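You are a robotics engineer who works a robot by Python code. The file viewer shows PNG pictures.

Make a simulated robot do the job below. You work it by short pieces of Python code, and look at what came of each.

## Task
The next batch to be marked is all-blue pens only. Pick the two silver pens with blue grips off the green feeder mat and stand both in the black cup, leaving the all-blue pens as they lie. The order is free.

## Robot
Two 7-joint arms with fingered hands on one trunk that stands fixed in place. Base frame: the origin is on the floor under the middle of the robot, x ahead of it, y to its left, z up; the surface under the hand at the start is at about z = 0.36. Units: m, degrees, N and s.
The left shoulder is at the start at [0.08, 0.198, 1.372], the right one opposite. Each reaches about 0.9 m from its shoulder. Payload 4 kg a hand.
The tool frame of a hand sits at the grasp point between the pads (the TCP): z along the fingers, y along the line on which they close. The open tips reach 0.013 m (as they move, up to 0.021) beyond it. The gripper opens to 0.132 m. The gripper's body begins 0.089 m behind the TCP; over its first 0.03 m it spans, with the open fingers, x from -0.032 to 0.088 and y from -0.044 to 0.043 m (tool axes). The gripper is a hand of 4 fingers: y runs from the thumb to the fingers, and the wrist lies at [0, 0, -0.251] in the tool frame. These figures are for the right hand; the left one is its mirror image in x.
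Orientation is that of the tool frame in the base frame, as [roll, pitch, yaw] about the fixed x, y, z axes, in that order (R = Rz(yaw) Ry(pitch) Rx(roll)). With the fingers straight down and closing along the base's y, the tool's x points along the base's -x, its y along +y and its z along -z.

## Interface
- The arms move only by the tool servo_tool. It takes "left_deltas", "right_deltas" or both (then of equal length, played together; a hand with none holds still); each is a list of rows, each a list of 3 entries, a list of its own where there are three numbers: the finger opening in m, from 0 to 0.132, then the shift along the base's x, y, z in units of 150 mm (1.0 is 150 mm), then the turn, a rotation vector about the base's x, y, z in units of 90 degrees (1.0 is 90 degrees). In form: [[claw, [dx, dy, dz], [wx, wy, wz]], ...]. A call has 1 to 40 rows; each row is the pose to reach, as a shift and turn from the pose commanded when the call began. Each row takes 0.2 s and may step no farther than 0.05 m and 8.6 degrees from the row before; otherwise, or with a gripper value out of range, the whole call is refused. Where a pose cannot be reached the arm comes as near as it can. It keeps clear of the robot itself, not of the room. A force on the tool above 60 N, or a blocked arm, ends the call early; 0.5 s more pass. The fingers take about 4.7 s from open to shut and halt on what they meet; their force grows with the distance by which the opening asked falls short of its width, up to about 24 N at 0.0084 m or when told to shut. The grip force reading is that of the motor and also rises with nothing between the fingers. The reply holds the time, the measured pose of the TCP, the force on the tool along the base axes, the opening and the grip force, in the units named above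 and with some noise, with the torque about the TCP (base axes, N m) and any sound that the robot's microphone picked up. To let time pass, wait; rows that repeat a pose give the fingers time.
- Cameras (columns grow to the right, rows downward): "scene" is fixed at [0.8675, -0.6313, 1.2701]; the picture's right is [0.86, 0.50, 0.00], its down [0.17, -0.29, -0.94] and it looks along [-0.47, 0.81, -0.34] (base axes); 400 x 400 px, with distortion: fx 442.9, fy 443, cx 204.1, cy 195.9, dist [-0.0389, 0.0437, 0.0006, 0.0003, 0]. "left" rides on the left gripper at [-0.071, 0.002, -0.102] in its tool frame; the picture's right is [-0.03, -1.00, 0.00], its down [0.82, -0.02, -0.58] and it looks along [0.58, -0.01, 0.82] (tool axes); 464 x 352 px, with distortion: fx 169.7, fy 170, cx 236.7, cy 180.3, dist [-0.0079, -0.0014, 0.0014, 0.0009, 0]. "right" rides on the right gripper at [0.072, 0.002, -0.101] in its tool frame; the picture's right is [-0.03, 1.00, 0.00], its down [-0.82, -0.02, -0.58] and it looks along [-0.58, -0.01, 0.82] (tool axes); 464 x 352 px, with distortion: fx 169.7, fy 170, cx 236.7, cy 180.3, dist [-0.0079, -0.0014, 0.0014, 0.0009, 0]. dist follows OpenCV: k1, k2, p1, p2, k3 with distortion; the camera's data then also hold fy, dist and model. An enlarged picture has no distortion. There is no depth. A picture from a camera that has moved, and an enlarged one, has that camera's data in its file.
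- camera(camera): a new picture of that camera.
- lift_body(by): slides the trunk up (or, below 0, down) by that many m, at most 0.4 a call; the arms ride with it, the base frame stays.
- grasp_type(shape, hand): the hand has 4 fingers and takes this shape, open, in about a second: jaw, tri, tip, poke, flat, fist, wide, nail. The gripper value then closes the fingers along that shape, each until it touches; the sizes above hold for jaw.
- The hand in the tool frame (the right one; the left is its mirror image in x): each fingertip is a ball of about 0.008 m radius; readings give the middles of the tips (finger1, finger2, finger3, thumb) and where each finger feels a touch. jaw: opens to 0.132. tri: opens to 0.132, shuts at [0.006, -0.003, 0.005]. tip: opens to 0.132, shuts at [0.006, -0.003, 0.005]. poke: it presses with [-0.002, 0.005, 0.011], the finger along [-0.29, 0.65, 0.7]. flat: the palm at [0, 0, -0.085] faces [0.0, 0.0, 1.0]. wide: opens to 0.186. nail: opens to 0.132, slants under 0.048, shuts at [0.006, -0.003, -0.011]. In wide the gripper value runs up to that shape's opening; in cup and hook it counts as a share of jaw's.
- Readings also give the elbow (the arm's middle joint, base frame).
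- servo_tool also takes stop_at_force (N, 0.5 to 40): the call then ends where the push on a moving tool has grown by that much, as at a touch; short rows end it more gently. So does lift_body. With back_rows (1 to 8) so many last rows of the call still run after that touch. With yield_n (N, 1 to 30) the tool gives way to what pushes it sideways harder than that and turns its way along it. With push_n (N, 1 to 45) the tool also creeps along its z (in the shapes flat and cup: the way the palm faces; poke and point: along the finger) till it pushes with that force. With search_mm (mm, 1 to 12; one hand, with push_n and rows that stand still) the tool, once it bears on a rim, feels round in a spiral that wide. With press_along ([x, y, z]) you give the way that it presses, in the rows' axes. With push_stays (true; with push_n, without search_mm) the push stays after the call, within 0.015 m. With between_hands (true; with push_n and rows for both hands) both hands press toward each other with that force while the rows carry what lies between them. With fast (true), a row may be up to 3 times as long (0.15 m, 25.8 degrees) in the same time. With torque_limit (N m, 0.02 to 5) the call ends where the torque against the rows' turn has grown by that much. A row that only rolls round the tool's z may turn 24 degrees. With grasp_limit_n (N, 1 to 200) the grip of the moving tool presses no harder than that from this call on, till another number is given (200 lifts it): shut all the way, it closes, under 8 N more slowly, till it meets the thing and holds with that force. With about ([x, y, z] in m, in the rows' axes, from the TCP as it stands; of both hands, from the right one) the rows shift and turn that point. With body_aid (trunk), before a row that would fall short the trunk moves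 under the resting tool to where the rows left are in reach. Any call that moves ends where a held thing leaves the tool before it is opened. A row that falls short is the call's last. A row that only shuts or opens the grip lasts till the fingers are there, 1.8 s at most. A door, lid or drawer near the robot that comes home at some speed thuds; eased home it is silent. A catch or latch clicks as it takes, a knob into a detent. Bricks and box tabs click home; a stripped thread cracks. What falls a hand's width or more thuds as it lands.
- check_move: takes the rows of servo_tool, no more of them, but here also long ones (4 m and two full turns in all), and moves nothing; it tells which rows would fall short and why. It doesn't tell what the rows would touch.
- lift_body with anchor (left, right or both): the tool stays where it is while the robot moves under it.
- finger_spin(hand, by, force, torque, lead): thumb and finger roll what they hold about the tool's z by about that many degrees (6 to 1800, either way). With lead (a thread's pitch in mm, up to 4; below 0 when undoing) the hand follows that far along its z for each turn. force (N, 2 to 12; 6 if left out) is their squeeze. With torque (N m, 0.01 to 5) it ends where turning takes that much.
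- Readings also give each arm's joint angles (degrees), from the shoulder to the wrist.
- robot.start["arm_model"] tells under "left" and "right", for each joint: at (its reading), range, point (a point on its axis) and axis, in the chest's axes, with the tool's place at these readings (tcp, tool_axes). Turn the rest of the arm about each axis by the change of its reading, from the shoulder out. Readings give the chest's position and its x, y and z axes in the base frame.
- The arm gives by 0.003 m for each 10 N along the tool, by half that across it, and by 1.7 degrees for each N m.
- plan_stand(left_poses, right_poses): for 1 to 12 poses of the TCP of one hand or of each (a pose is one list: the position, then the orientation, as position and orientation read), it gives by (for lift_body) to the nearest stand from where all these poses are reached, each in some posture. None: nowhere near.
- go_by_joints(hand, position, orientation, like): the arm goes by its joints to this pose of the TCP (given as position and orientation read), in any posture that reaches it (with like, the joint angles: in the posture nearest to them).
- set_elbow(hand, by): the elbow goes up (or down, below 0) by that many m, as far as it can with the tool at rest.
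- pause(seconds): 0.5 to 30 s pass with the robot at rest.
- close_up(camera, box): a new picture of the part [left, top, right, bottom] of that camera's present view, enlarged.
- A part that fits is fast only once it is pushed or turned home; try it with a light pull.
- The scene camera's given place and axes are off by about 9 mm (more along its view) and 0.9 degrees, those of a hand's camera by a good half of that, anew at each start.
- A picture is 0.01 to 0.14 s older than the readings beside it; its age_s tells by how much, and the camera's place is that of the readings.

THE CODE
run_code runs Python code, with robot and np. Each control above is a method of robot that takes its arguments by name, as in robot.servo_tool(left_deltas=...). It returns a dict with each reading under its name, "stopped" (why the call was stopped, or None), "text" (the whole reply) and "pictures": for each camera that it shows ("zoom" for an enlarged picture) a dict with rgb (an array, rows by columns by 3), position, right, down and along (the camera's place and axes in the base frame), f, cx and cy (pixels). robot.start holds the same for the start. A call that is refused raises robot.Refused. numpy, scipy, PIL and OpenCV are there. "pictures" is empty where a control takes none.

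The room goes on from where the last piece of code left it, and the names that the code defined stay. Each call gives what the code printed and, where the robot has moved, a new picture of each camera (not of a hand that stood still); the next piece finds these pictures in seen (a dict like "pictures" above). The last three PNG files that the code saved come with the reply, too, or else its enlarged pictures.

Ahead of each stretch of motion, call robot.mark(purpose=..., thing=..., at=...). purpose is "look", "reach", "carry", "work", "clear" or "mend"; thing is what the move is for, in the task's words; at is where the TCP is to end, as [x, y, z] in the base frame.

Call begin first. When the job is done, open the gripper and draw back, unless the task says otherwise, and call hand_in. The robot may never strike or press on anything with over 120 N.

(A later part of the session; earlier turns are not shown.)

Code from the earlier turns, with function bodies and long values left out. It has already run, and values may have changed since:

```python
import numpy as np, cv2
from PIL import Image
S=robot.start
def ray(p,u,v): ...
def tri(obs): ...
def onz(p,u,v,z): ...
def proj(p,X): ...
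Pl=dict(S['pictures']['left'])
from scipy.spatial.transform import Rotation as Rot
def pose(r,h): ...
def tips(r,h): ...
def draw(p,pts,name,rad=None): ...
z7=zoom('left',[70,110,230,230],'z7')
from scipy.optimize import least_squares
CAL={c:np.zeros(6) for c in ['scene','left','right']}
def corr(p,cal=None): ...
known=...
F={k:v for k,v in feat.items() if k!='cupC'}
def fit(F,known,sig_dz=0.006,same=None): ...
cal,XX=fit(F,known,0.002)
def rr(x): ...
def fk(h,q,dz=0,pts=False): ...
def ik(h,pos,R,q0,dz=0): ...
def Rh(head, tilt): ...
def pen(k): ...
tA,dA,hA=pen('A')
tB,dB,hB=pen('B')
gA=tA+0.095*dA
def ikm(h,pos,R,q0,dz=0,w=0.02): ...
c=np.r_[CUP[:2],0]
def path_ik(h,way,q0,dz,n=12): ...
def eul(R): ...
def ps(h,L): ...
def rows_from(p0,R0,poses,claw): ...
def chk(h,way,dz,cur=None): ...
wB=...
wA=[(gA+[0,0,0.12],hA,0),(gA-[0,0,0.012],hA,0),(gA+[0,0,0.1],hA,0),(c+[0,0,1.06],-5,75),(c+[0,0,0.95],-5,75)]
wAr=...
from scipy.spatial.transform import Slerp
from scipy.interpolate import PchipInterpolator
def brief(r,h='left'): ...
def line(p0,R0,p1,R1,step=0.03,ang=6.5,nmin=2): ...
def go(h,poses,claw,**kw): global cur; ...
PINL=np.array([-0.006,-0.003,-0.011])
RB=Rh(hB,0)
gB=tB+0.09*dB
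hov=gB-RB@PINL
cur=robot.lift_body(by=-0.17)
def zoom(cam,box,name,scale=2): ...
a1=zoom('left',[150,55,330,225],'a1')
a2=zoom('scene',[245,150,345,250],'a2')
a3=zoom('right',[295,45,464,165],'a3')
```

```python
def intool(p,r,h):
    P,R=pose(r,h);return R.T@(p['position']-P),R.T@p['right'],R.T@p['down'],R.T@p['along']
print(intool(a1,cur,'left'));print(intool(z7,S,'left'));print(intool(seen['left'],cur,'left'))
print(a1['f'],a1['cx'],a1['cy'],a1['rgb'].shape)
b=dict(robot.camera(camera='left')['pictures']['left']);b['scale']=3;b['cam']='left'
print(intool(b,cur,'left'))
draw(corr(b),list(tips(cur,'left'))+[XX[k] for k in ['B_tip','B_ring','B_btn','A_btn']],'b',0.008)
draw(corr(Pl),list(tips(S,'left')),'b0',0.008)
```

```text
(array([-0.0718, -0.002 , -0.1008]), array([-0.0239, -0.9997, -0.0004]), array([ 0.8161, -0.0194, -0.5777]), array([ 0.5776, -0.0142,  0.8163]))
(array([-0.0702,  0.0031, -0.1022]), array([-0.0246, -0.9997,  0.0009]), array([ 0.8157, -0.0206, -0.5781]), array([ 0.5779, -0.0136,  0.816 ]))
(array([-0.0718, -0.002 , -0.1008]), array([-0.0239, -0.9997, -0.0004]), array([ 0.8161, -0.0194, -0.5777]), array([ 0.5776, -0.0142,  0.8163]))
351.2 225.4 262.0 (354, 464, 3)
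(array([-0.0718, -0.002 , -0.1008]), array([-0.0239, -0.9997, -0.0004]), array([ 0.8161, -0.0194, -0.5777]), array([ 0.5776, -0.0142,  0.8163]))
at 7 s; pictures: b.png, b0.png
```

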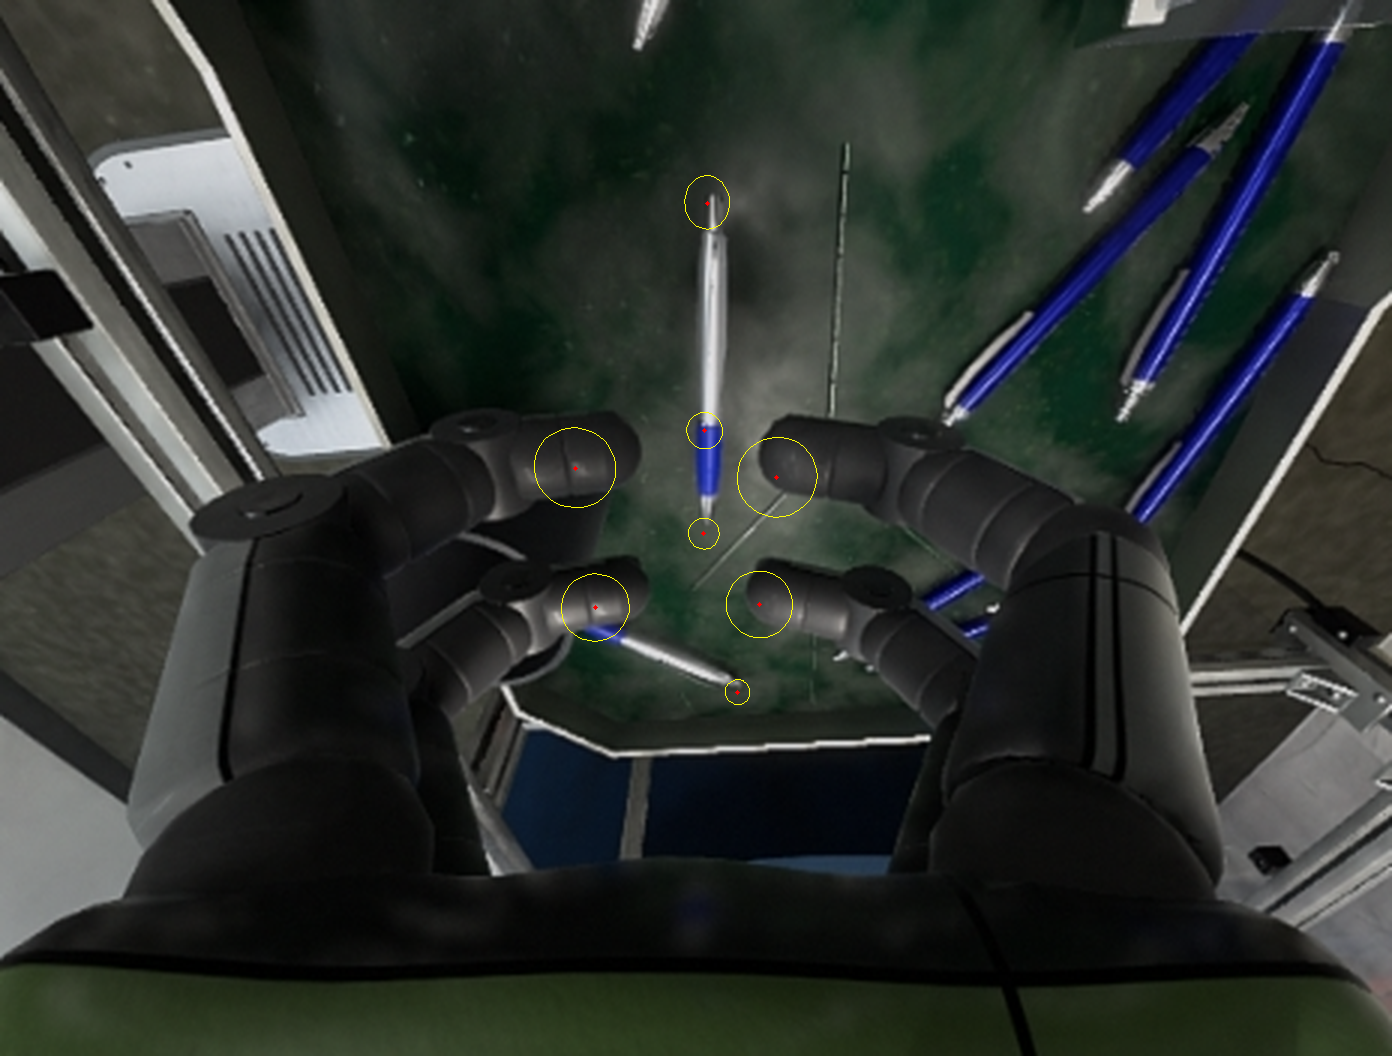

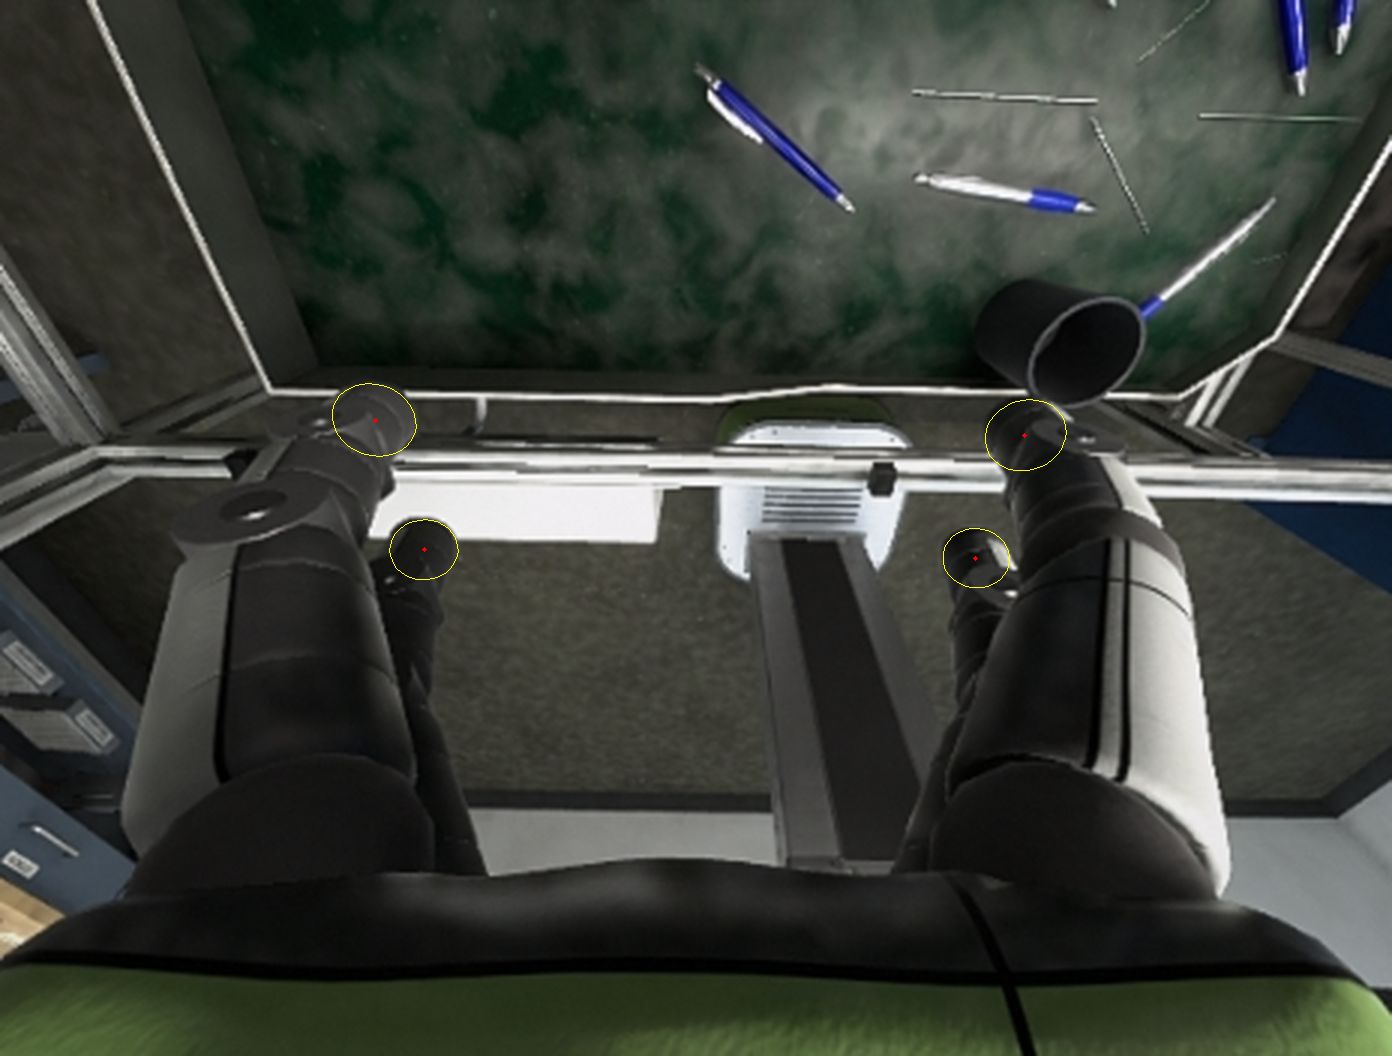

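```python
MOUNT={h:intool(S['pictures'][h],S,h) for h in ['left','right']}
def rigid(p,r):
    h=p['cam'];P,R=pose(r,h);q=dict(p);m=MOUNT[h]
    q['position']=P+R@m[0];q['right']=R@m[1];q['down']=R@m[2];q['along']=R@m[3];return q
a1r=rigid(a1,cur);a3r=rigid(a3,cur);br=rigid(b,cur)
print(intool(a3,cur,'right')[0],MOUNT['right'][0])
F2={k:list(v) for k,v in F.items()}
F2['B_tip']+=[(a1r,447,501),(a3r,487,531)];F2['B_ring']+=[(a1r,451,362),(a3r,680,548)];F2['B_btn']+=[(a1r,458,43)]
F2['A_tip']+=[(a3r,519,122)];F2['A_ring']+=[(a3r,313,329)];F2['A_btn']+=[(a3r,72,575)]
F2['scr1']+=[(a1r,426,589),(a3r,337,484)];F2['C_tip']+=[(br,638,47)];F2['scr3']+=[(br,846,144)];F2['scr2']+=[(a3r,275,693)][:0]
t1=tips(cur,'left')
known2=known+[(a1r,298,397,t1[0]),(a1r,321,594,t1[1]),(a1r,546,595,t1[2]),(a1r,573,405,t1[3])]
cal,XX=fit(F2,known2,0.0005);CAL.update(cal)
for k in ['A_tip','A_ring','A_btn','B_tip','B_ring','B_btn','scr1','scr3','C_tip']: print(k,XX[k],tri([(corr(p),u,v) for p,u,v in F2[k]])[1])
s=least_squares(rr,[0.555,-0.007,0.925,0.037]);CUP=s.x;print('cup',CUP,np.round(s.fun*1000,1))
for uv in [(447,501),(451,362),(456,93),(458,43)]: print(onz(corr(a1r),*uv,XX['B_btn'][2]))
P,R=pose(cur,'left')
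def ontoolx(p,u,v,x,P,R):
    o,d=ray(p,u,v);o=R.T@(o-P);d=R.T@d;return o+d*(x-o[0])/d[0]
print('knuckles',ontoolx(corr(br),268,503,-0.028,P,R),ontoolx(corr(br),192,522,-0.028,P,R),ontoolx(corr(br),474,425,-0.028,P,R))
print('scene',[ontoolx(corr(a2),u,v,0.028,P,R) for u,v in [(93,460),(62,455),(155,604),(597,587),(505,700)]],[ontoolx(corr(a2),u,v,0.018,P,R) for u,v in [(265,687),(415,733)]])
print('palm',[ontoolx(corr(a2),u,v,0.028,P,R) for u,v in [(177,250),(190,275)]],'box',[ontoolx(corr(a2),u,v,0.055,P,R) for u,v in [(277,283),(340,295),(284,133),(348,147)]])
```

```text
[ 0.0735  0.0035 -0.1001] [ 0.0714  0.0021 -0.1021]
cost 25.85127229477836 dz 0.00012317482559209004
scene [-4.335  -4.9632 -0.5401] [0.3636 0.0744 0.1799]
left [4.0883 7.2484 1.439 ] [-0.2617  0.0484  0.1878]
right [3.1234 8.3043 1.8872] [ 0.2205  0.1743 -0.0928]
A_tip [ 0.5329 -0.0797  0.8426] [np.float64(0.2), np.float64(0.7), np.float64(0.8)]
A_ring [ 0.5779 -0.1126  0.8436] [np.float64(0.6), np.float64(0.6), np.float64(0.8), np.float64(0.4)]
A_btn [ 0.6467 -0.1628  0.8433] [np.float64(1.2), np.float64(0.7), np.float64(0.2), np.float64(1.1)]
B_tip [ 0.6365 -0.0358  0.8412] [np.float64(0.3), np.float64(0.3), np.float64(0.8), np.float64(1.0), np.float64(0.8)]
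B_ring [0.6424 0.0215 0.8446] [np.float64(1.5), np.float64(0.8), np.float64(0.5), np.float64(0.2), np.float64(1.1)]
B_btn [0.6515 0.1065 0.8421] [np.float64(0.1), np.float64(0.3), np.float64(0.1), np.float64(0.2)]
scr1 [ 0.6228 -0.0836  0.8353] [np.float64(0.2), np.float64(0.1), np.float64(0.8), np.float64(0.8), np.float64(0.8)]
scr3 [0.699  0.1171 0.8339] [np.float64(0.2), np.float64(0.6), np.float64(0.2), np.float64(0.5)]
C_tip [0.6301 0.1471 0.8401] [np.float64(0.9), np.float64(1.2), np.float64(0.4), np.float64(0.4)]
cup [ 0.5538 -0.0087  0.9302  0.0378] [-0.2 -0.   0.8  0.1  0.6 -0.8  0.2 -0.6  0.5 -0.1 -0.  -0.6]
[ 0.6358 -0.0343  0.8421]
[0.6422 0.0203 0.8421]
[0.6501 0.0955 0.8421]
[0.6515 0.1064 0.8421]
knuckles [-0.028   0.0561 -0.0483] [-0.028   0.0623 -0.053 ] [-0.028   0.039  -0.0219]
scene [array([ 0.028 ,  0.0557, -0.0471]), array([ 0.028 ,  0.0634, -0.0465]), array([ 0.028 ,  0.039 , -0.0177]), array([ 0.028 , -0.0586, -0.0463]), array([ 0.028 , -0.0416, -0.0171])] [array([ 0.018 ,  0.0167, -0.0005]), array([ 0.018 , -0.0185,  0.0006])]
palm [array([ 0.028 ,  0.0379, -0.0979]), array([ 0.028 ,  0.0346, -0.093 ])] box [array([ 0.055 ,  0.0013, -0.1048]), array([ 0.055 , -0.0122, -0.105 ]), array([ 0.055 ,  0.0017, -0.1351]), array([ 0.055 , -0.0118, -0.1346])]
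at 7 s; pictures: none, as the robot has not moved
```

```python
MAT=0.835
RB=Rh(83.6,0);pB=np.array([0.6467,0.0624,MAT+0.005])
robot.mark(purpose='reach',thing='silver pen with blue grip (the one beside the cup)',at=[0.6467,0.0624,MAT])
p0,R0=pose(cur,'left')
fr=[0.12,0.33,0.56,0.76,0.9,0.97,1.0];fx=[0.35,0.8,1,1,1,1,1]
poses=[(np.r_[p0[:2]+(pB-p0)[:2]*a,p0[2]+(pB-p0)[2]*k],RB) for a,k in zip(fx,fr)]
go('left',poses,0.024)
a4=zoom('left',[150,55,330,225],'a4');a5=zoom('scene',[230,220,340,330],'a5')
```

```text
t 9.2 stopped None
  left_position: [0.648, 0.0618, 0.8405]
  left_orientation: [-179.9, 0.2, -96.4]
  left_contact_force: [0.0, 0.5, 0.7]
  left_wrist_torque: [0.01, 0.01, 0.03]
  left_finger_gap: 0.0241
  left_finger_force: 0.0
  left_shape: nail
  left_fingertips: [[-0.0176, 0.0201, -0.0103], [0.0186, 0.0198, -0.0119], [0.018, -0.0196, -0.0107], [-0.0168, -0.0205, -0.0114]]
  left_joint angles: [-13.5, 38.8, 32.0, 33.9, 131.6, 131.7, -41.0]
  left_elbow: [0.347, 0.1335, 1.0529]
  left joints allow a turn about the tool's z of: [140.0, -220.0]
  trunk travel left (down, up): [-0.618, 0.222]
  chest position: [0.0049, -0.0011, 1.2041]
at 9 s; pictures: scene, left, a4.png, a5.png
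```

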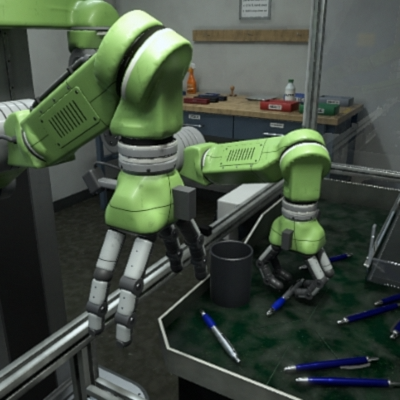

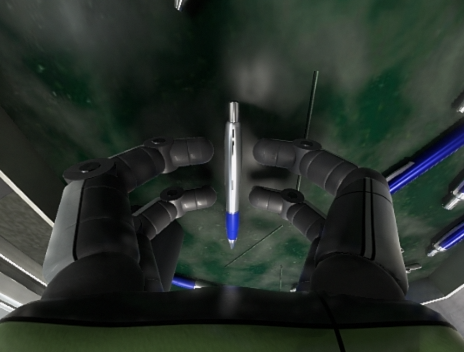

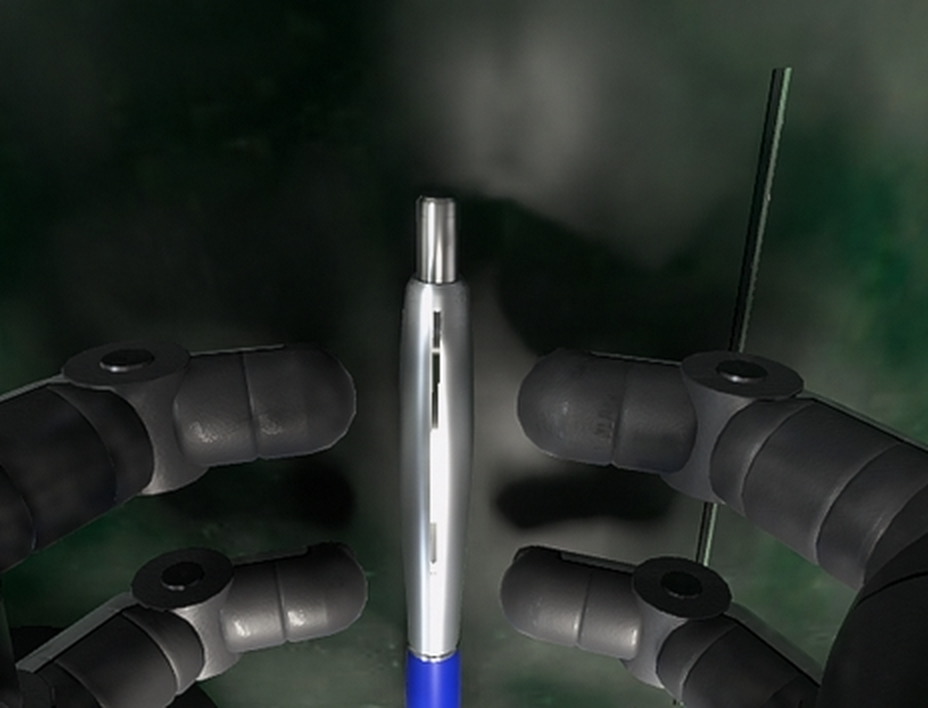

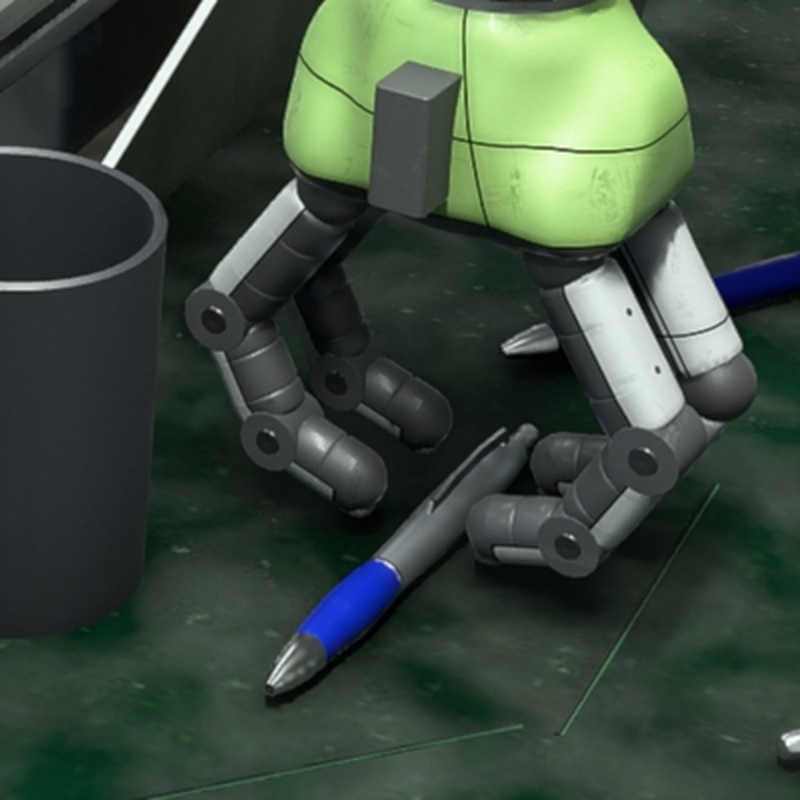

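```python
Z=[0,0,0]
cur=robot.servo_tool(left_deltas=[[0.024,Z,Z]]*4,push_n=3);brief(cur)
if cur['left_contact_force'][2]>1.5:
    cur=robot.servo_tool(left_deltas=[[0.0,Z,Z]]*2,push_n=3,grasp_limit_n=5);brief(cur)
a4=zoom('left',[150,85,330,255],'a4');a5=zoom('scene',[230,220,340,330],'a5')
```

```text
t 10.3 stopped None
  left_position: [0.6476, 0.061, 0.8371]
  left_orientation: [-180.0, 0.1, -96.4]
  left_contact_force: [-0.9, -0.4, -0.5]
  left_mean force: [-0.07, 0.03, -0.08]
  left_wrist_torque: [-0.03, 0.0, -0.02]
  left_finger_gap: 0.0241
  left_finger_force: 0.0
  left_shape: nail
  left_fingertips: [[-0.0176, 0.0201, -0.0103], [0.0186, 0.0198, -0.0119], [0.018, -0.0196, -0.0107], [-0.0168, -0.0205, -0.0114]]
  left_joint angles: [-13.5, 38.6, 31.4, 34.2, 132.0, 131.1, -40.5]
  left_elbow: [0.3467, 0.1342, 1.0487]
  left joints allow a turn about the tool's z of: [140.0, -220.0]
  trunk travel left (down, up): [-0.618, 0.222]
  chest position: [0.0049, -0.0011, 1.2041]
at 10 s; pictures: scene, left, a4.png, a5.png
```

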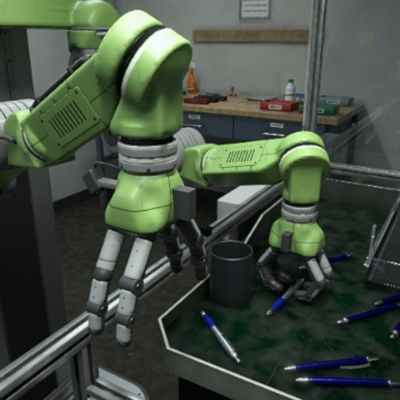

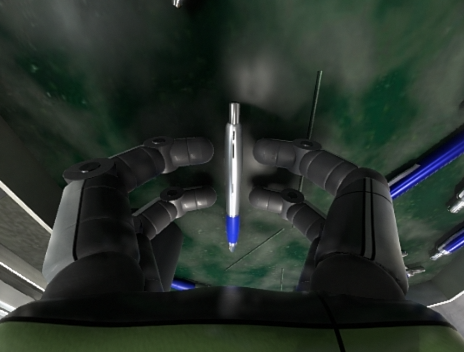

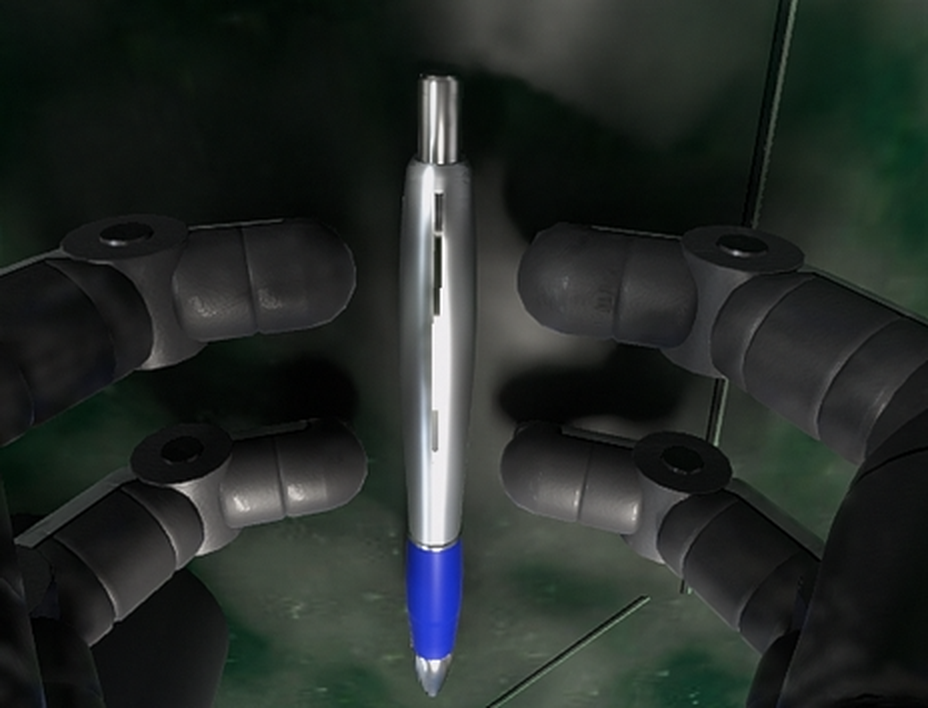

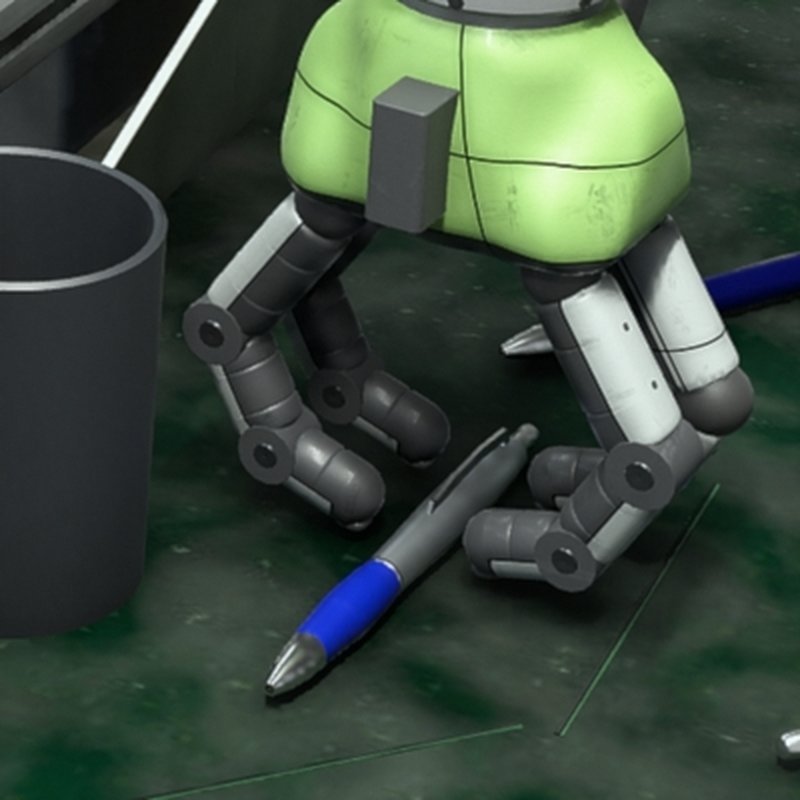

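```python
cur=robot.servo_tool(left_deltas=[[0.024,Z,Z]]*7,push_n=3);brief(cur)
if cur['left_contact_force'][2]>1.5:
    cur=robot.servo_tool(left_deltas=[[0.0,Z,Z]]*2,push_n=3,grasp_limit_n=5);brief(cur)
a4=zoom('left',[150,85,330,255],'a4');a5=zoom('scene',[230,220,340,330],'a5')
```

```text
t 12.0 stopped None
  left_position: [0.6475, 0.0631, 0.8318]
  left_orientation: [-179.8, 0.1, -96.4]
  left_contact_force: [0.0, -1.3, 4.0]
  left_mean force: [-0.27, -0.12, 1.47]
  left_wrist_torque: [0.03, -0.01, -0.03]
  left_finger_gap: 0.0235
  left_finger_force: 0.1
  left_shape: nail
  left_fingertips: [[-0.0176, 0.0201, -0.0103], [0.0186, 0.0198, -0.0119], [0.018, -0.0196, -0.0107], [-0.0168, -0.0205, -0.0114]]
  left_touch: [[-0.0171, 0.0174, -0.0031], [0.0187, 0.0169, -0.0031], [0.0194, -0.0167, -0.0024], [-0.0186, -0.0188, -0.0033]]
  left_joint angles: [-13.5, 38.6, 30.7, 34.5, 132.7, 130.1, -40.0]
  left_elbow: [0.3481, 0.1362, 1.0456]
  left joints allow a turn about the tool's z of: [140.0, -210.0]
  trunk travel left (down, up): [-0.618, 0.222]
  chest position: [0.0038, -0.0017, 1.2039]
t 13.5 stopped None
  left_position: [0.6485, 0.0621, 0.8315]
  left_orientation: [-179.8, 0.1, -96.4]
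  left_contact_force: [0.4, -0.2, 2.6]
  left_mean force: [0.53, -0.74, 2.46]
  left_wrist_torque: [-0.01, -0.03, 0.03]
  left_finger_gap: 0.0099
  left_finger_force: 5.1
  left_shape: nail
  left_fingertips: [[-0.0177, 0.0099, -0.0115], [0.0182, 0.0113, -0.0122], [0.0175, -0.0121, -0.0109], [-0.0177, -0.0129, -0.0114]]
  left_touch: [[-0.018, 0.0045, -0.0109], [0.0182, 0.0055, -0.0105], [0.018, -0.0081, -0.0085], [-0.0184, -0.0088, -0.0093]]
  left_joint angles: [-13.5, 38.6, 30.6, 34.5, 132.7, 130.1, -40.0]
  left_elbow: [0.3481, 0.1362, 1.0456]
  left joints allow a turn about the tool's z of: [140.0, -210.0]
  trunk travel left (down, up): [-0.618, 0.222]
  chest position: [0.0047, -0.0001, 1.2038]
at 14 s; pictures: scene, left, a4.png, a5.png
```

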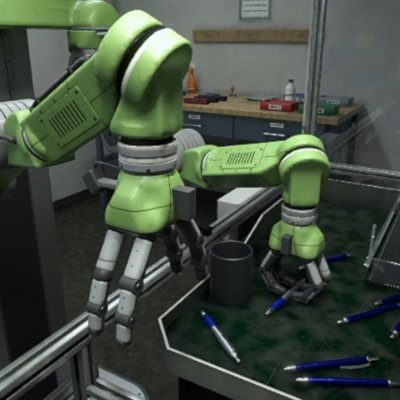

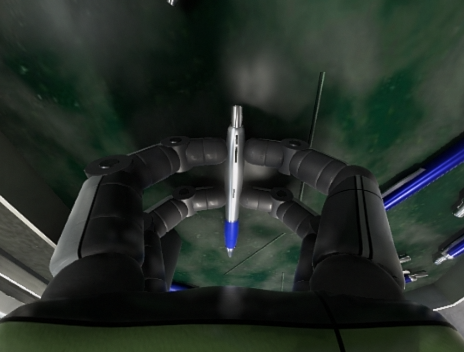

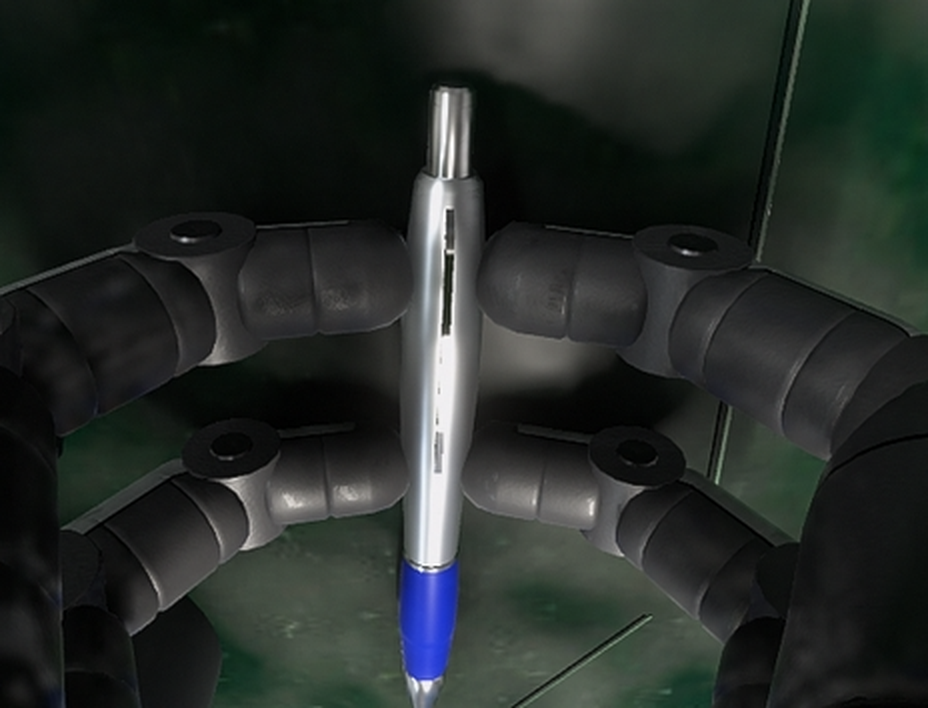

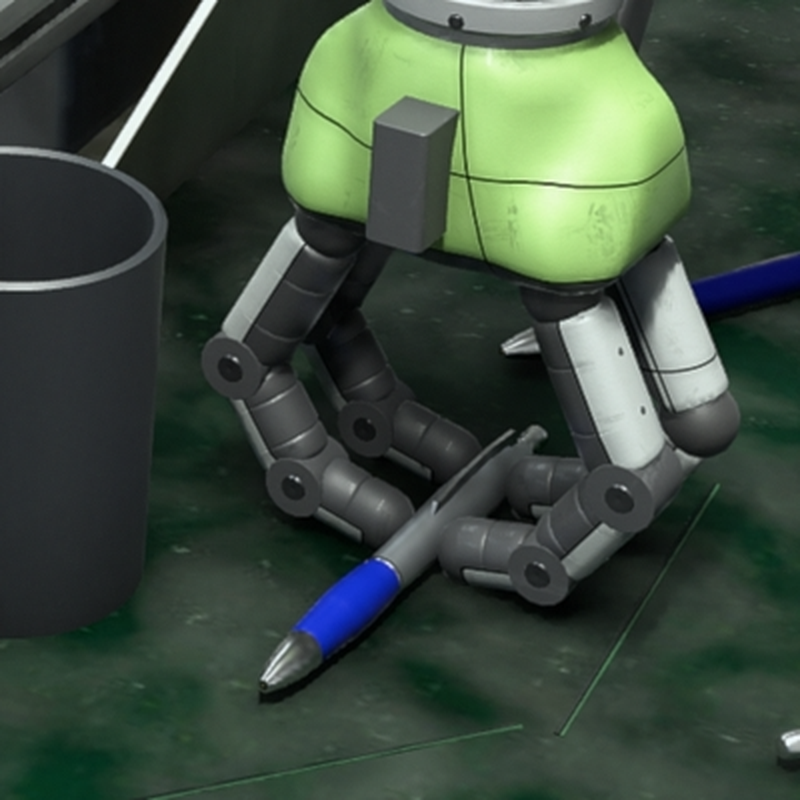

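```python
def boxpts(x,y,z,n=4): return np.array(np.meshgrid(np.linspace(*x,n),np.linspace(*y,n),np.linspace(*z,n))).reshape(3,-1).T
def handpts(h):
    fing=[]
    for sx in(-0.028,0.028):
        for sy in(-1,1):
            k=np.array([[sx,0.008*sy,-0.004],[sx,0.045*sy,-0.012],[sx,0.068*sy,-0.047],[sx,0.04*sy,-0.09]])
            fing+=[np.linspace(a,b,6) for a,b in zip(k[:-1],k[1:])]
    P=np.concatenate(fing+[boxpts((-.032,.032),(-.045,.045),(-.16,-.089)),boxpts((.06,.09),(-.018,.018),(-.135,-.098)),boxpts((-.058,-.03),(-.012,.012),(-.137,-.103)),boxpts((-.04,.04),(-.04,.04),(-.2,-.16)),boxpts((-.065,.065),(-.065,.065),(-.31,-.2))])
    return P*[-1,1,1] if h=='left' else P
def clear(W):
    r=np.linalg.norm(W[:,:2]-CUP[:2],axis=1)
    cup=np.hypot(np.maximum(abs(r-0.0362)-0.0016,0),np.maximum(W[:,2]-CUP[2],0)).min()
    rail=np.hypot(np.maximum(abs(W[:,0]-0.445)-0.022,0),np.maximum(W[:,2]-0.891,0)).min()
    return np.round([cup,rail,W[:,2].min()-MAT],3)
def report(h,poses,penpts=None):
    H=handpts(h);pp,Rp=pose(cur,h)
    for p,R in poses:
        print(p,'step %.3f %.1f'%(np.linalg.norm(p-pp),np.degrees(Rot.from_matrix(R@Rp.T).magnitude())),'hand',clear(p+H@R.T),'pen',clear(p+penpts@R.T) if penpts is not None else '');pp,Rp=p,R
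def ease(u): u=np.clip(u,0,1);return 0.4*u+0.6*(3*u**2-2*u**3)
def carry(p0,R0,p1,R1,n=21,r0=4,x0=8):
    sl=Slerp([0,1],Rot.from_matrix([R0,R1]));H=p1[2]-p0[2]
    zf=PchipInterpolator([0,1,2,3,4,9,14,n],[0,.008,.016,.024,.035,0.58*H,0.92*H,H])
    return [(np.r_[p0[:2]+(p1-p0)[:2]*ease((i-x0)/(n-x0)),p0[2]+zf(i)],sl(min(1,ease((i-r0)/(n-r0)))).as_matrix()) for i in range(1,n+1)]
tipL=np.array([0.098,0.001,-0.0095]);penL=np.linspace(tipL,[-0.045,-0.002,-0.0095],15)
RcL=Rh(15,76);hv=np.array([np.cos(np.radians(15)),np.sin(np.radians(15)),0]);sv=np.array([-hv[1],hv[0],0])
tip_h=np.r_[CUP[:2],0.952]-0.008*hv+0.006*sv
pH=tip_h-RcL@tipL
poses=carry(*pose(cur,'left'),pH,RcL);report('left',poses,penL)
print(robot.check_move(left_deltas=rows_from(*pose(cur,'left'),poses+[(pH-[0,0,0.085],RcL)],0))['text'])
```

```text
[0.6485 0.0621 0.8395] step 0.008 0.0 hand [0.018 0.111 0.008] pen [0.048 0.17  0.014]
[0.6485 0.0621 0.8475] step 0.008 0.0 hand [0.018 0.111 0.016] pen [0.048 0.17  0.022]
[0.6485 0.0621 0.8555] step 0.008 0.0 hand [0.018 0.111 0.024] pen [0.048 0.17  0.03 ]
[0.6485 0.0621 0.8665] step 0.011 0.0 hand [0.018 0.113 0.035] pen [0.048 0.17  0.041]
[0.6485 0.0621 0.8814] step 0.015 2.9 hand [0.018 0.114 0.049] pen [0.045 0.166 0.052]
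[0.6485 0.0621 0.8994] step 0.018 4.0 hand [0.02  0.117 0.066] pen [0.041 0.163 0.065]
[0.6485 0.0621 0.9187] step 0.019 4.9 hand [0.025 0.122 0.083] pen [0.037 0.159 0.079]
[0.6485 0.0621 0.9378] step 0.019 5.7 hand [0.032 0.128 0.1  ] pen [0.032 0.156 0.091]
[0.6456 0.0597 0.9552] step 0.018 6.4 hand [0.038 0.131 0.114] pen [0.024 0.151 0.1  ]
[0.6413 0.0562 0.9723] step 0.018 6.9 hand [0.045 0.135 0.129] pen [0.02  0.145 0.108]
[0.636  0.0518 0.9901] step 0.019 7.2 hand [0.055 0.14  0.143] pen [0.023 0.14  0.117]
[0.6299 0.0467 1.0067] step 0.018 7.5 hand [0.066 0.145 0.156] pen [0.029 0.136 0.124]
[0.6232 0.0412 1.02  ] step 0.016 7.5 hand [0.075 0.148 0.166] pen [0.034 0.131 0.129]
[0.6161 0.0353 1.0277] step 0.012 7.5 hand [0.079 0.148 0.172] pen [0.036 0.125 0.128]
[0.609  0.0294 1.0319] step 0.010 7.2 hand [0.08  0.146 0.174] pen [0.037 0.117 0.125]
[0.6019 0.0235 1.0355] step 0.010 6.9 hand [0.082 0.145 0.176] pen [0.038 0.112 0.123]
[0.5952 0.018  1.0387] step 0.009 6.4 hand [0.084 0.141 0.179] pen [0.039 0.107 0.121]
[0.5891 0.0129 1.0413] step 0.008 5.7 hand [0.086 0.135 0.181] pen [0.038 0.104 0.119]
[0.5838 0.0085 1.0432] step 0.007 4.9 hand [0.088 0.13  0.183] pen [0.036 0.101 0.118]
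[0.5795 0.005  1.0444] step 0.006 4.0 hand [0.089 0.126 0.182] pen [0.034 0.1   0.118]
[0.5766 0.0026 1.0448] step 0.004 2.9 hand [0.089 0.122 0.178] pen [0.033 0.099 0.117]
every row is in reach
left fingertips at the last pose, as now bent (base frame): [[0.566, 0.011, 0.979], [0.557, 0.01, 0.945], [0.564, -0.013, 0.944], [0.573, -0.012, 0.979]]
at 14 s; pictures: scene
```

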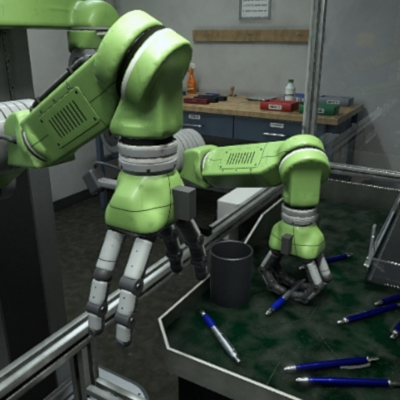

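```python
robot.mark(purpose='carry',thing='silver pen with blue grip, to the black cup',at=[float(a) for a in pH-[0,0,0.083]])
go('left',poses,0.0)
a4=zoom('left',[130,85,350,305],'a4');a5=zoom('scene',[160,140,310,290],'a5')
P,R=pose(cur,'left');t=np.linspace(0,2*np.pi,16,endpoint=False)
rimpts=list(np.c_[CUP[0]+CUP[3]*np.cos(t),CUP[1]+CUP[3]*np.sin(t),CUP[2]+0*t])
draw(corr(rigid(a4,cur)),rimpts+[P+R@tipL],'a4');draw(corr(a5),rimpts+[P+R@tipL],'a5')
```

```text
t 15.4 stopped stopped in row 9 (left hand): the held thing left the tool; the commanded pose is now the measured one
  left_position: [0.6467, 0.0617, 0.9395]
  left_orientation: [-172.6, 12.7, -105.8]
  left_contact_force: [-0.3, 0.6, 0.2]
  left_wrist_torque: [-0.01, 0.02, 0.05]
  left_finger_gap: 0.0009
  left_finger_force: 0.0
  left_shape: nail
  left_fingertips: [[-0.018, 0.0074, -0.0105], [0.0181, 0.0087, -0.0112], [0.0175, -0.0069, -0.011], [-0.0175, -0.0095, -0.0103]]
  left_joint angles: [-19.1, 31.3, 52.8, 32.3, 112.2, 140.0, -56.8]
  left_elbow: [0.3249, 0.1146, 1.0803]
  left joints allow a turn about the tool's z of: [130.0, -250.0]
  trunk travel left (down, up): [-0.614, 0.226]
  chest position: [0.0035, -0.0017, 1.2045]
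  stopped in row 9 (left hand): the held thing left the tool; the commanded pose is now the measured one
at 15 s; pictures: scene, left, a4.png, a5.png
```

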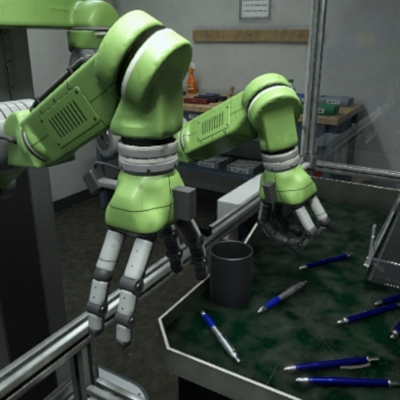

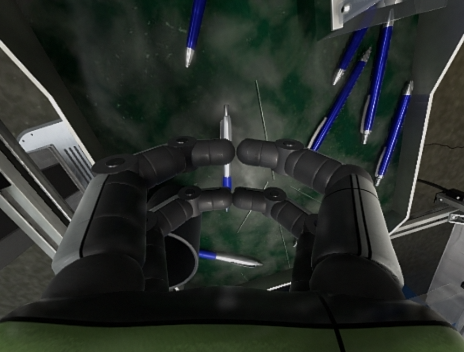

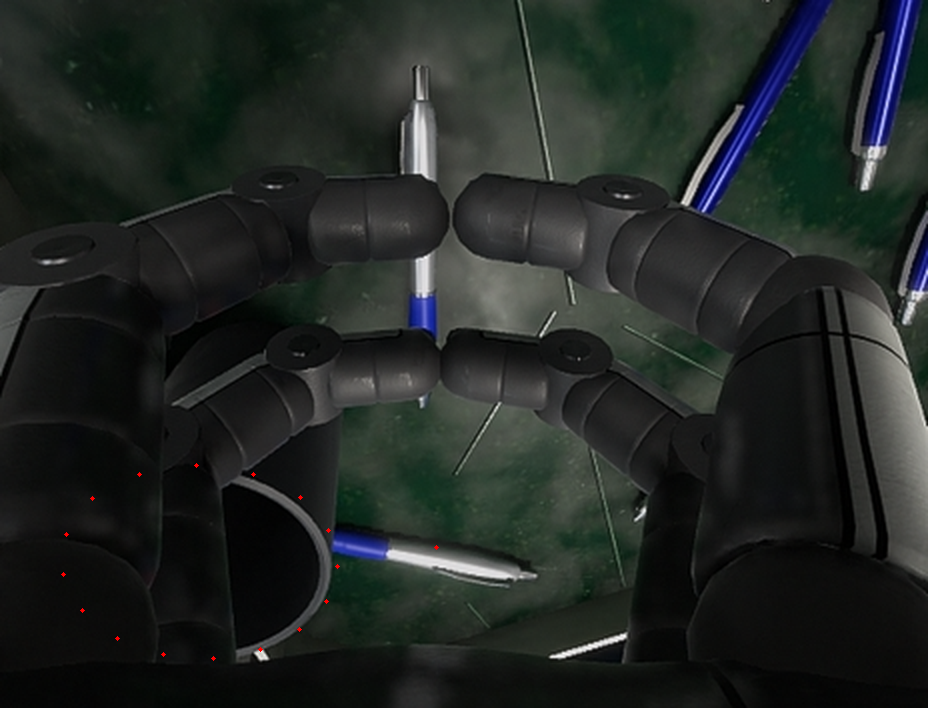

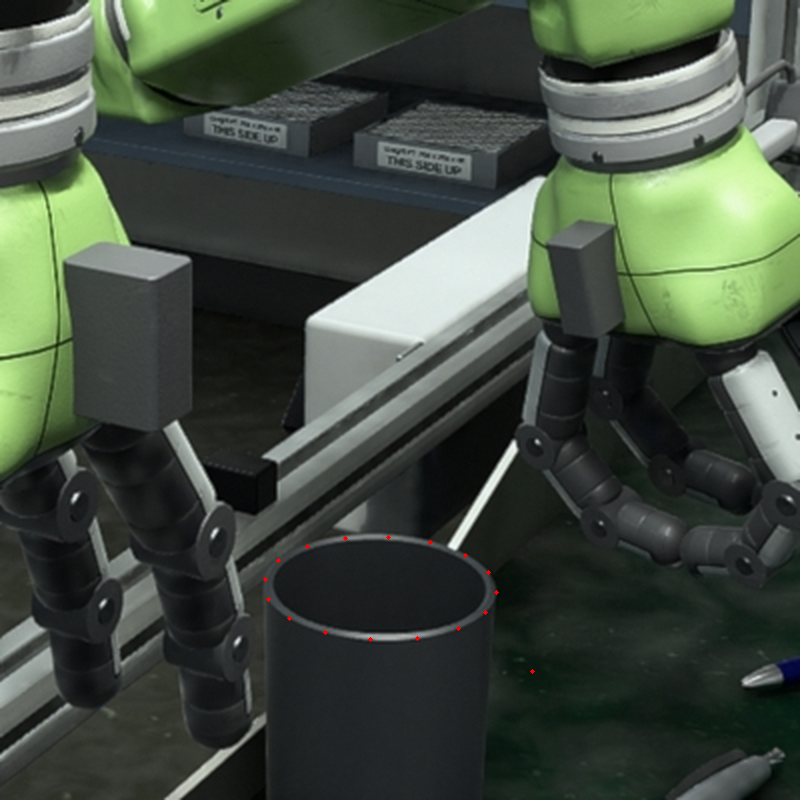

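```python
a6=zoom('scene',[240,255,330,335],'a6');a7=zoom('right',[360,90,464,180],'a7');a8=zoom('scene',[250,190,335,260],'a8')
a4r=rigid(a4,cur);cur2=cur
for uv in [(422,407),(423,294),(422,100),(422,66)]: print(onz(corr(a4r),*uv,0.8415))
```

```text
[ 0.6193 -0.0356  0.8415]
[0.6366 0.0178 0.8415]
[0.6592 0.091  0.8415]
[0.6627 0.1019 0.8415]
at 15 s; pictures: a6.png, a7.png, a8.png
```

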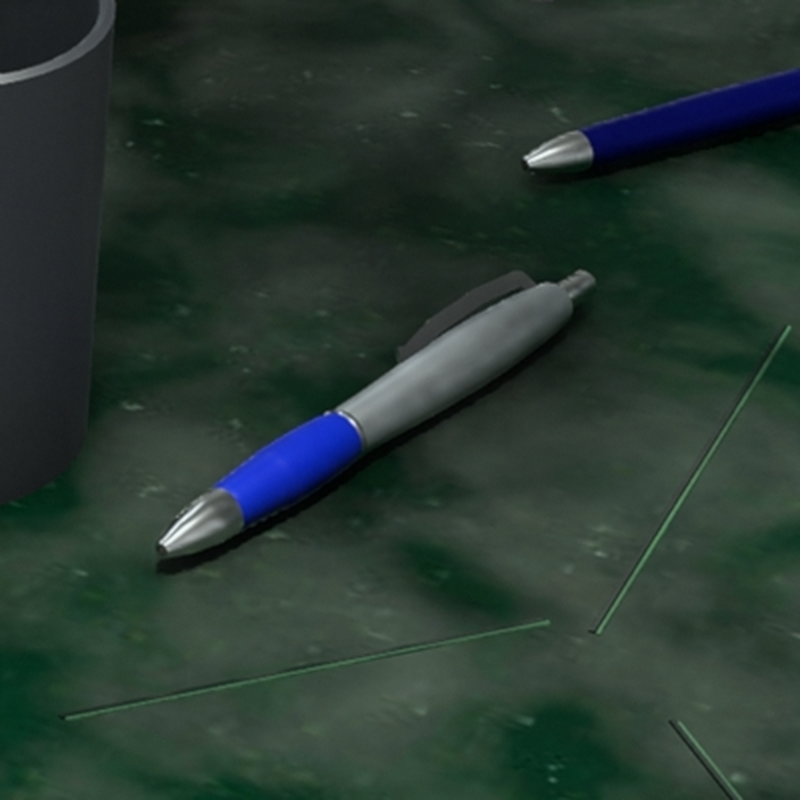

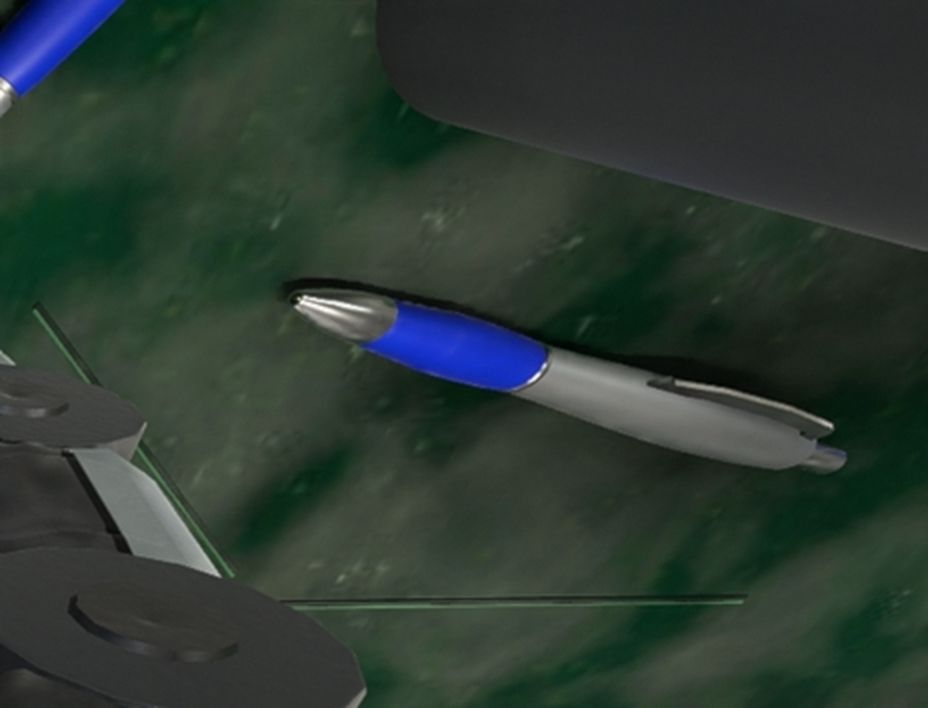

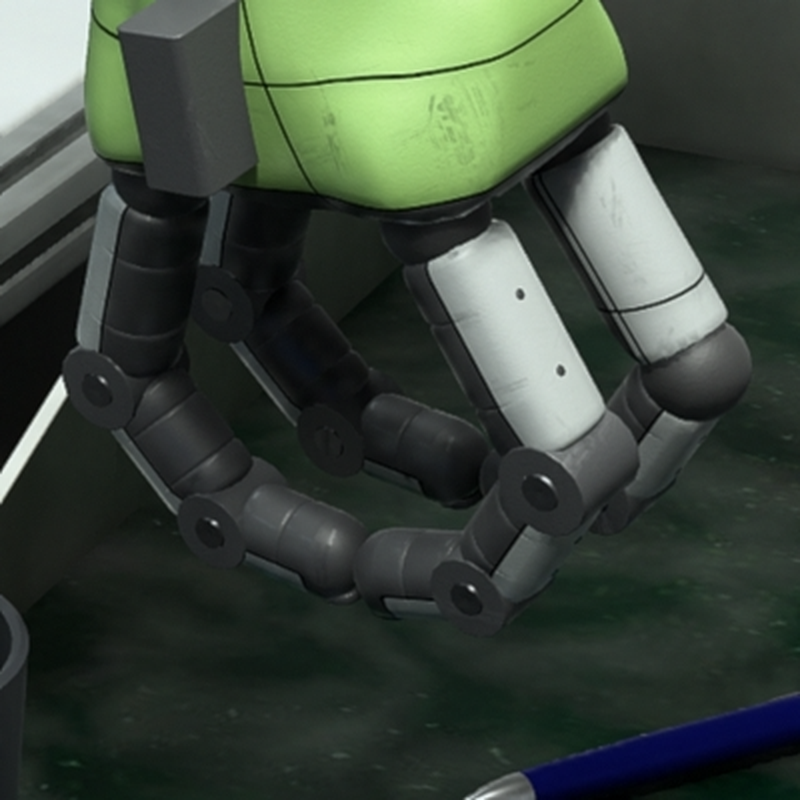

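```python
k1=zoom('left',[150,85,330,255],'tmp');k0=zoom('left',[150,55,330,225],'tmp')
def fake(p,o): return {'left_position':p,'left_orientation':o}
c0=corr(rigid(k0,fake([0.648,0.0618,0.8405],[-179.9,0.15,-96.4])))
c1=corr(rigid(k1,fake([0.6478,0.0618,0.8371],[-179.9,0.15,-96.4])))
for n,u1,u2,u0 in [('btn',(458,43),(440,77),(436,199)),('base',(456,93),(440,160),(436,281)),('ring',(451,360),(436,545),(434,655)),('tip',(447,501),(432,695),None)]:
    print(n,tri([(corr(a1r),*u1),(c1,*u2)]+([(c0,*u0)] if u0 else [])))
ct=corr(rigid(k1,fake([0,0,0],[0,0,0])))
for z in [-0.006,-0.008,-0.010,-0.012]:
    a,b_,c_=[onz(ct,*uv,z) for uv in [(451,89),(448,175),(430,567)]];print(z,a,c_,np.linalg.norm(a-c_))
for z in [0,-0.002,-0.004,-0.006]:
    a,b_,c_,d_=[onz(ct,*uv,z) for uv in [(440,77),(440,160),(436,545),(432,695)]];print(z,a,c_,np.linalg.norm(a-c_),np.linalg.norm(a-d_),'w',np.linalg.norm(onz(ct,399,290,z)-onz(ct,477,290,z)))
print(tri([(corr(a6),161,548),(corr(a4r),422,407),(corr(rigid(a7,cur)),296,299)]),tri([(corr(a6),588,277),(corr(a4r),422,67),(corr(rigid(a7,cur)),838,461)]))
print(tri([(corr(a6),62,718),(corr(a4r),456,473),(corr(rigid(a7,cur)),36,305)]))
```

```text
btn (array([0.6524, 0.1062, 0.8455]), [np.float64(0.9), np.float64(0.7), np.float64(0.3)])
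base (array([0.6512, 0.0954, 0.8444]), [np.float64(1.1), np.float64(0.8), np.float64(0.4)])
ring (array([0.6434, 0.0229, 0.8471]), [np.float64(1.0), np.float64(0.7), np.float64(0.4)])
tip (array([ 0.6366, -0.0331,  0.844 ]), [np.float64(0.7), np.float64(0.7)])
-0.006 [-0.0428 -0.0018 -0.006 ] [ 0.0505  0.0005 -0.006 ] 0.09339316173635799
-0.008 [-0.0432 -0.0017 -0.008 ] [ 0.0482  0.0005 -0.008 ] 0.09151090186284047
-0.01 [-0.0437 -0.0017 -0.01  ] [ 0.0459  0.0005 -0.01  ] 0.08962864198932298
-0.012 [-0.0441 -0.0017 -0.012 ] [ 0.0436  0.0004 -0.012 ] 0.08774638211580547
0 [-0.0431 -0.0002  0.    ] [ 0.0504 -0.0006  0.    ] 0.09347416689485896 0.1503109713716489 w 0.012893814207362452
-0.002 [-0.0435 -0.0003 -0.002 ] [ 0.0482 -0.0006 -0.002 ] 0.09169768489026421 0.14745430257635223 w 0.01264876651481942
-0.004 [-0.0439 -0.0003 -0.004 ] [ 0.0461 -0.0006 -0.004 ] 0.08992120288566946 0.14459763378105567 w 0.012403718822276385
-0.006 [-0.0443 -0.0003 -0.006 ] [ 0.0439 -0.0006 -0.006 ] 0.08814472088107471 0.14174096498575903 w 0.012158671129733354
(array([ 0.6201, -0.0354,  0.8422]), [np.float64(0.1), np.float64(0.8), np.float64(0.7)]) (array([0.6605, 0.1016, 0.8431]), [np.float64(1.1), np.float64(2.0), np.float64(1.0)])
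(array([ 0.6227, -0.0838,  0.8354]), [np.float64(0.5), np.float64(0.3), np.float64(0.4)])
at 15 s; pictures: tmp.png
```

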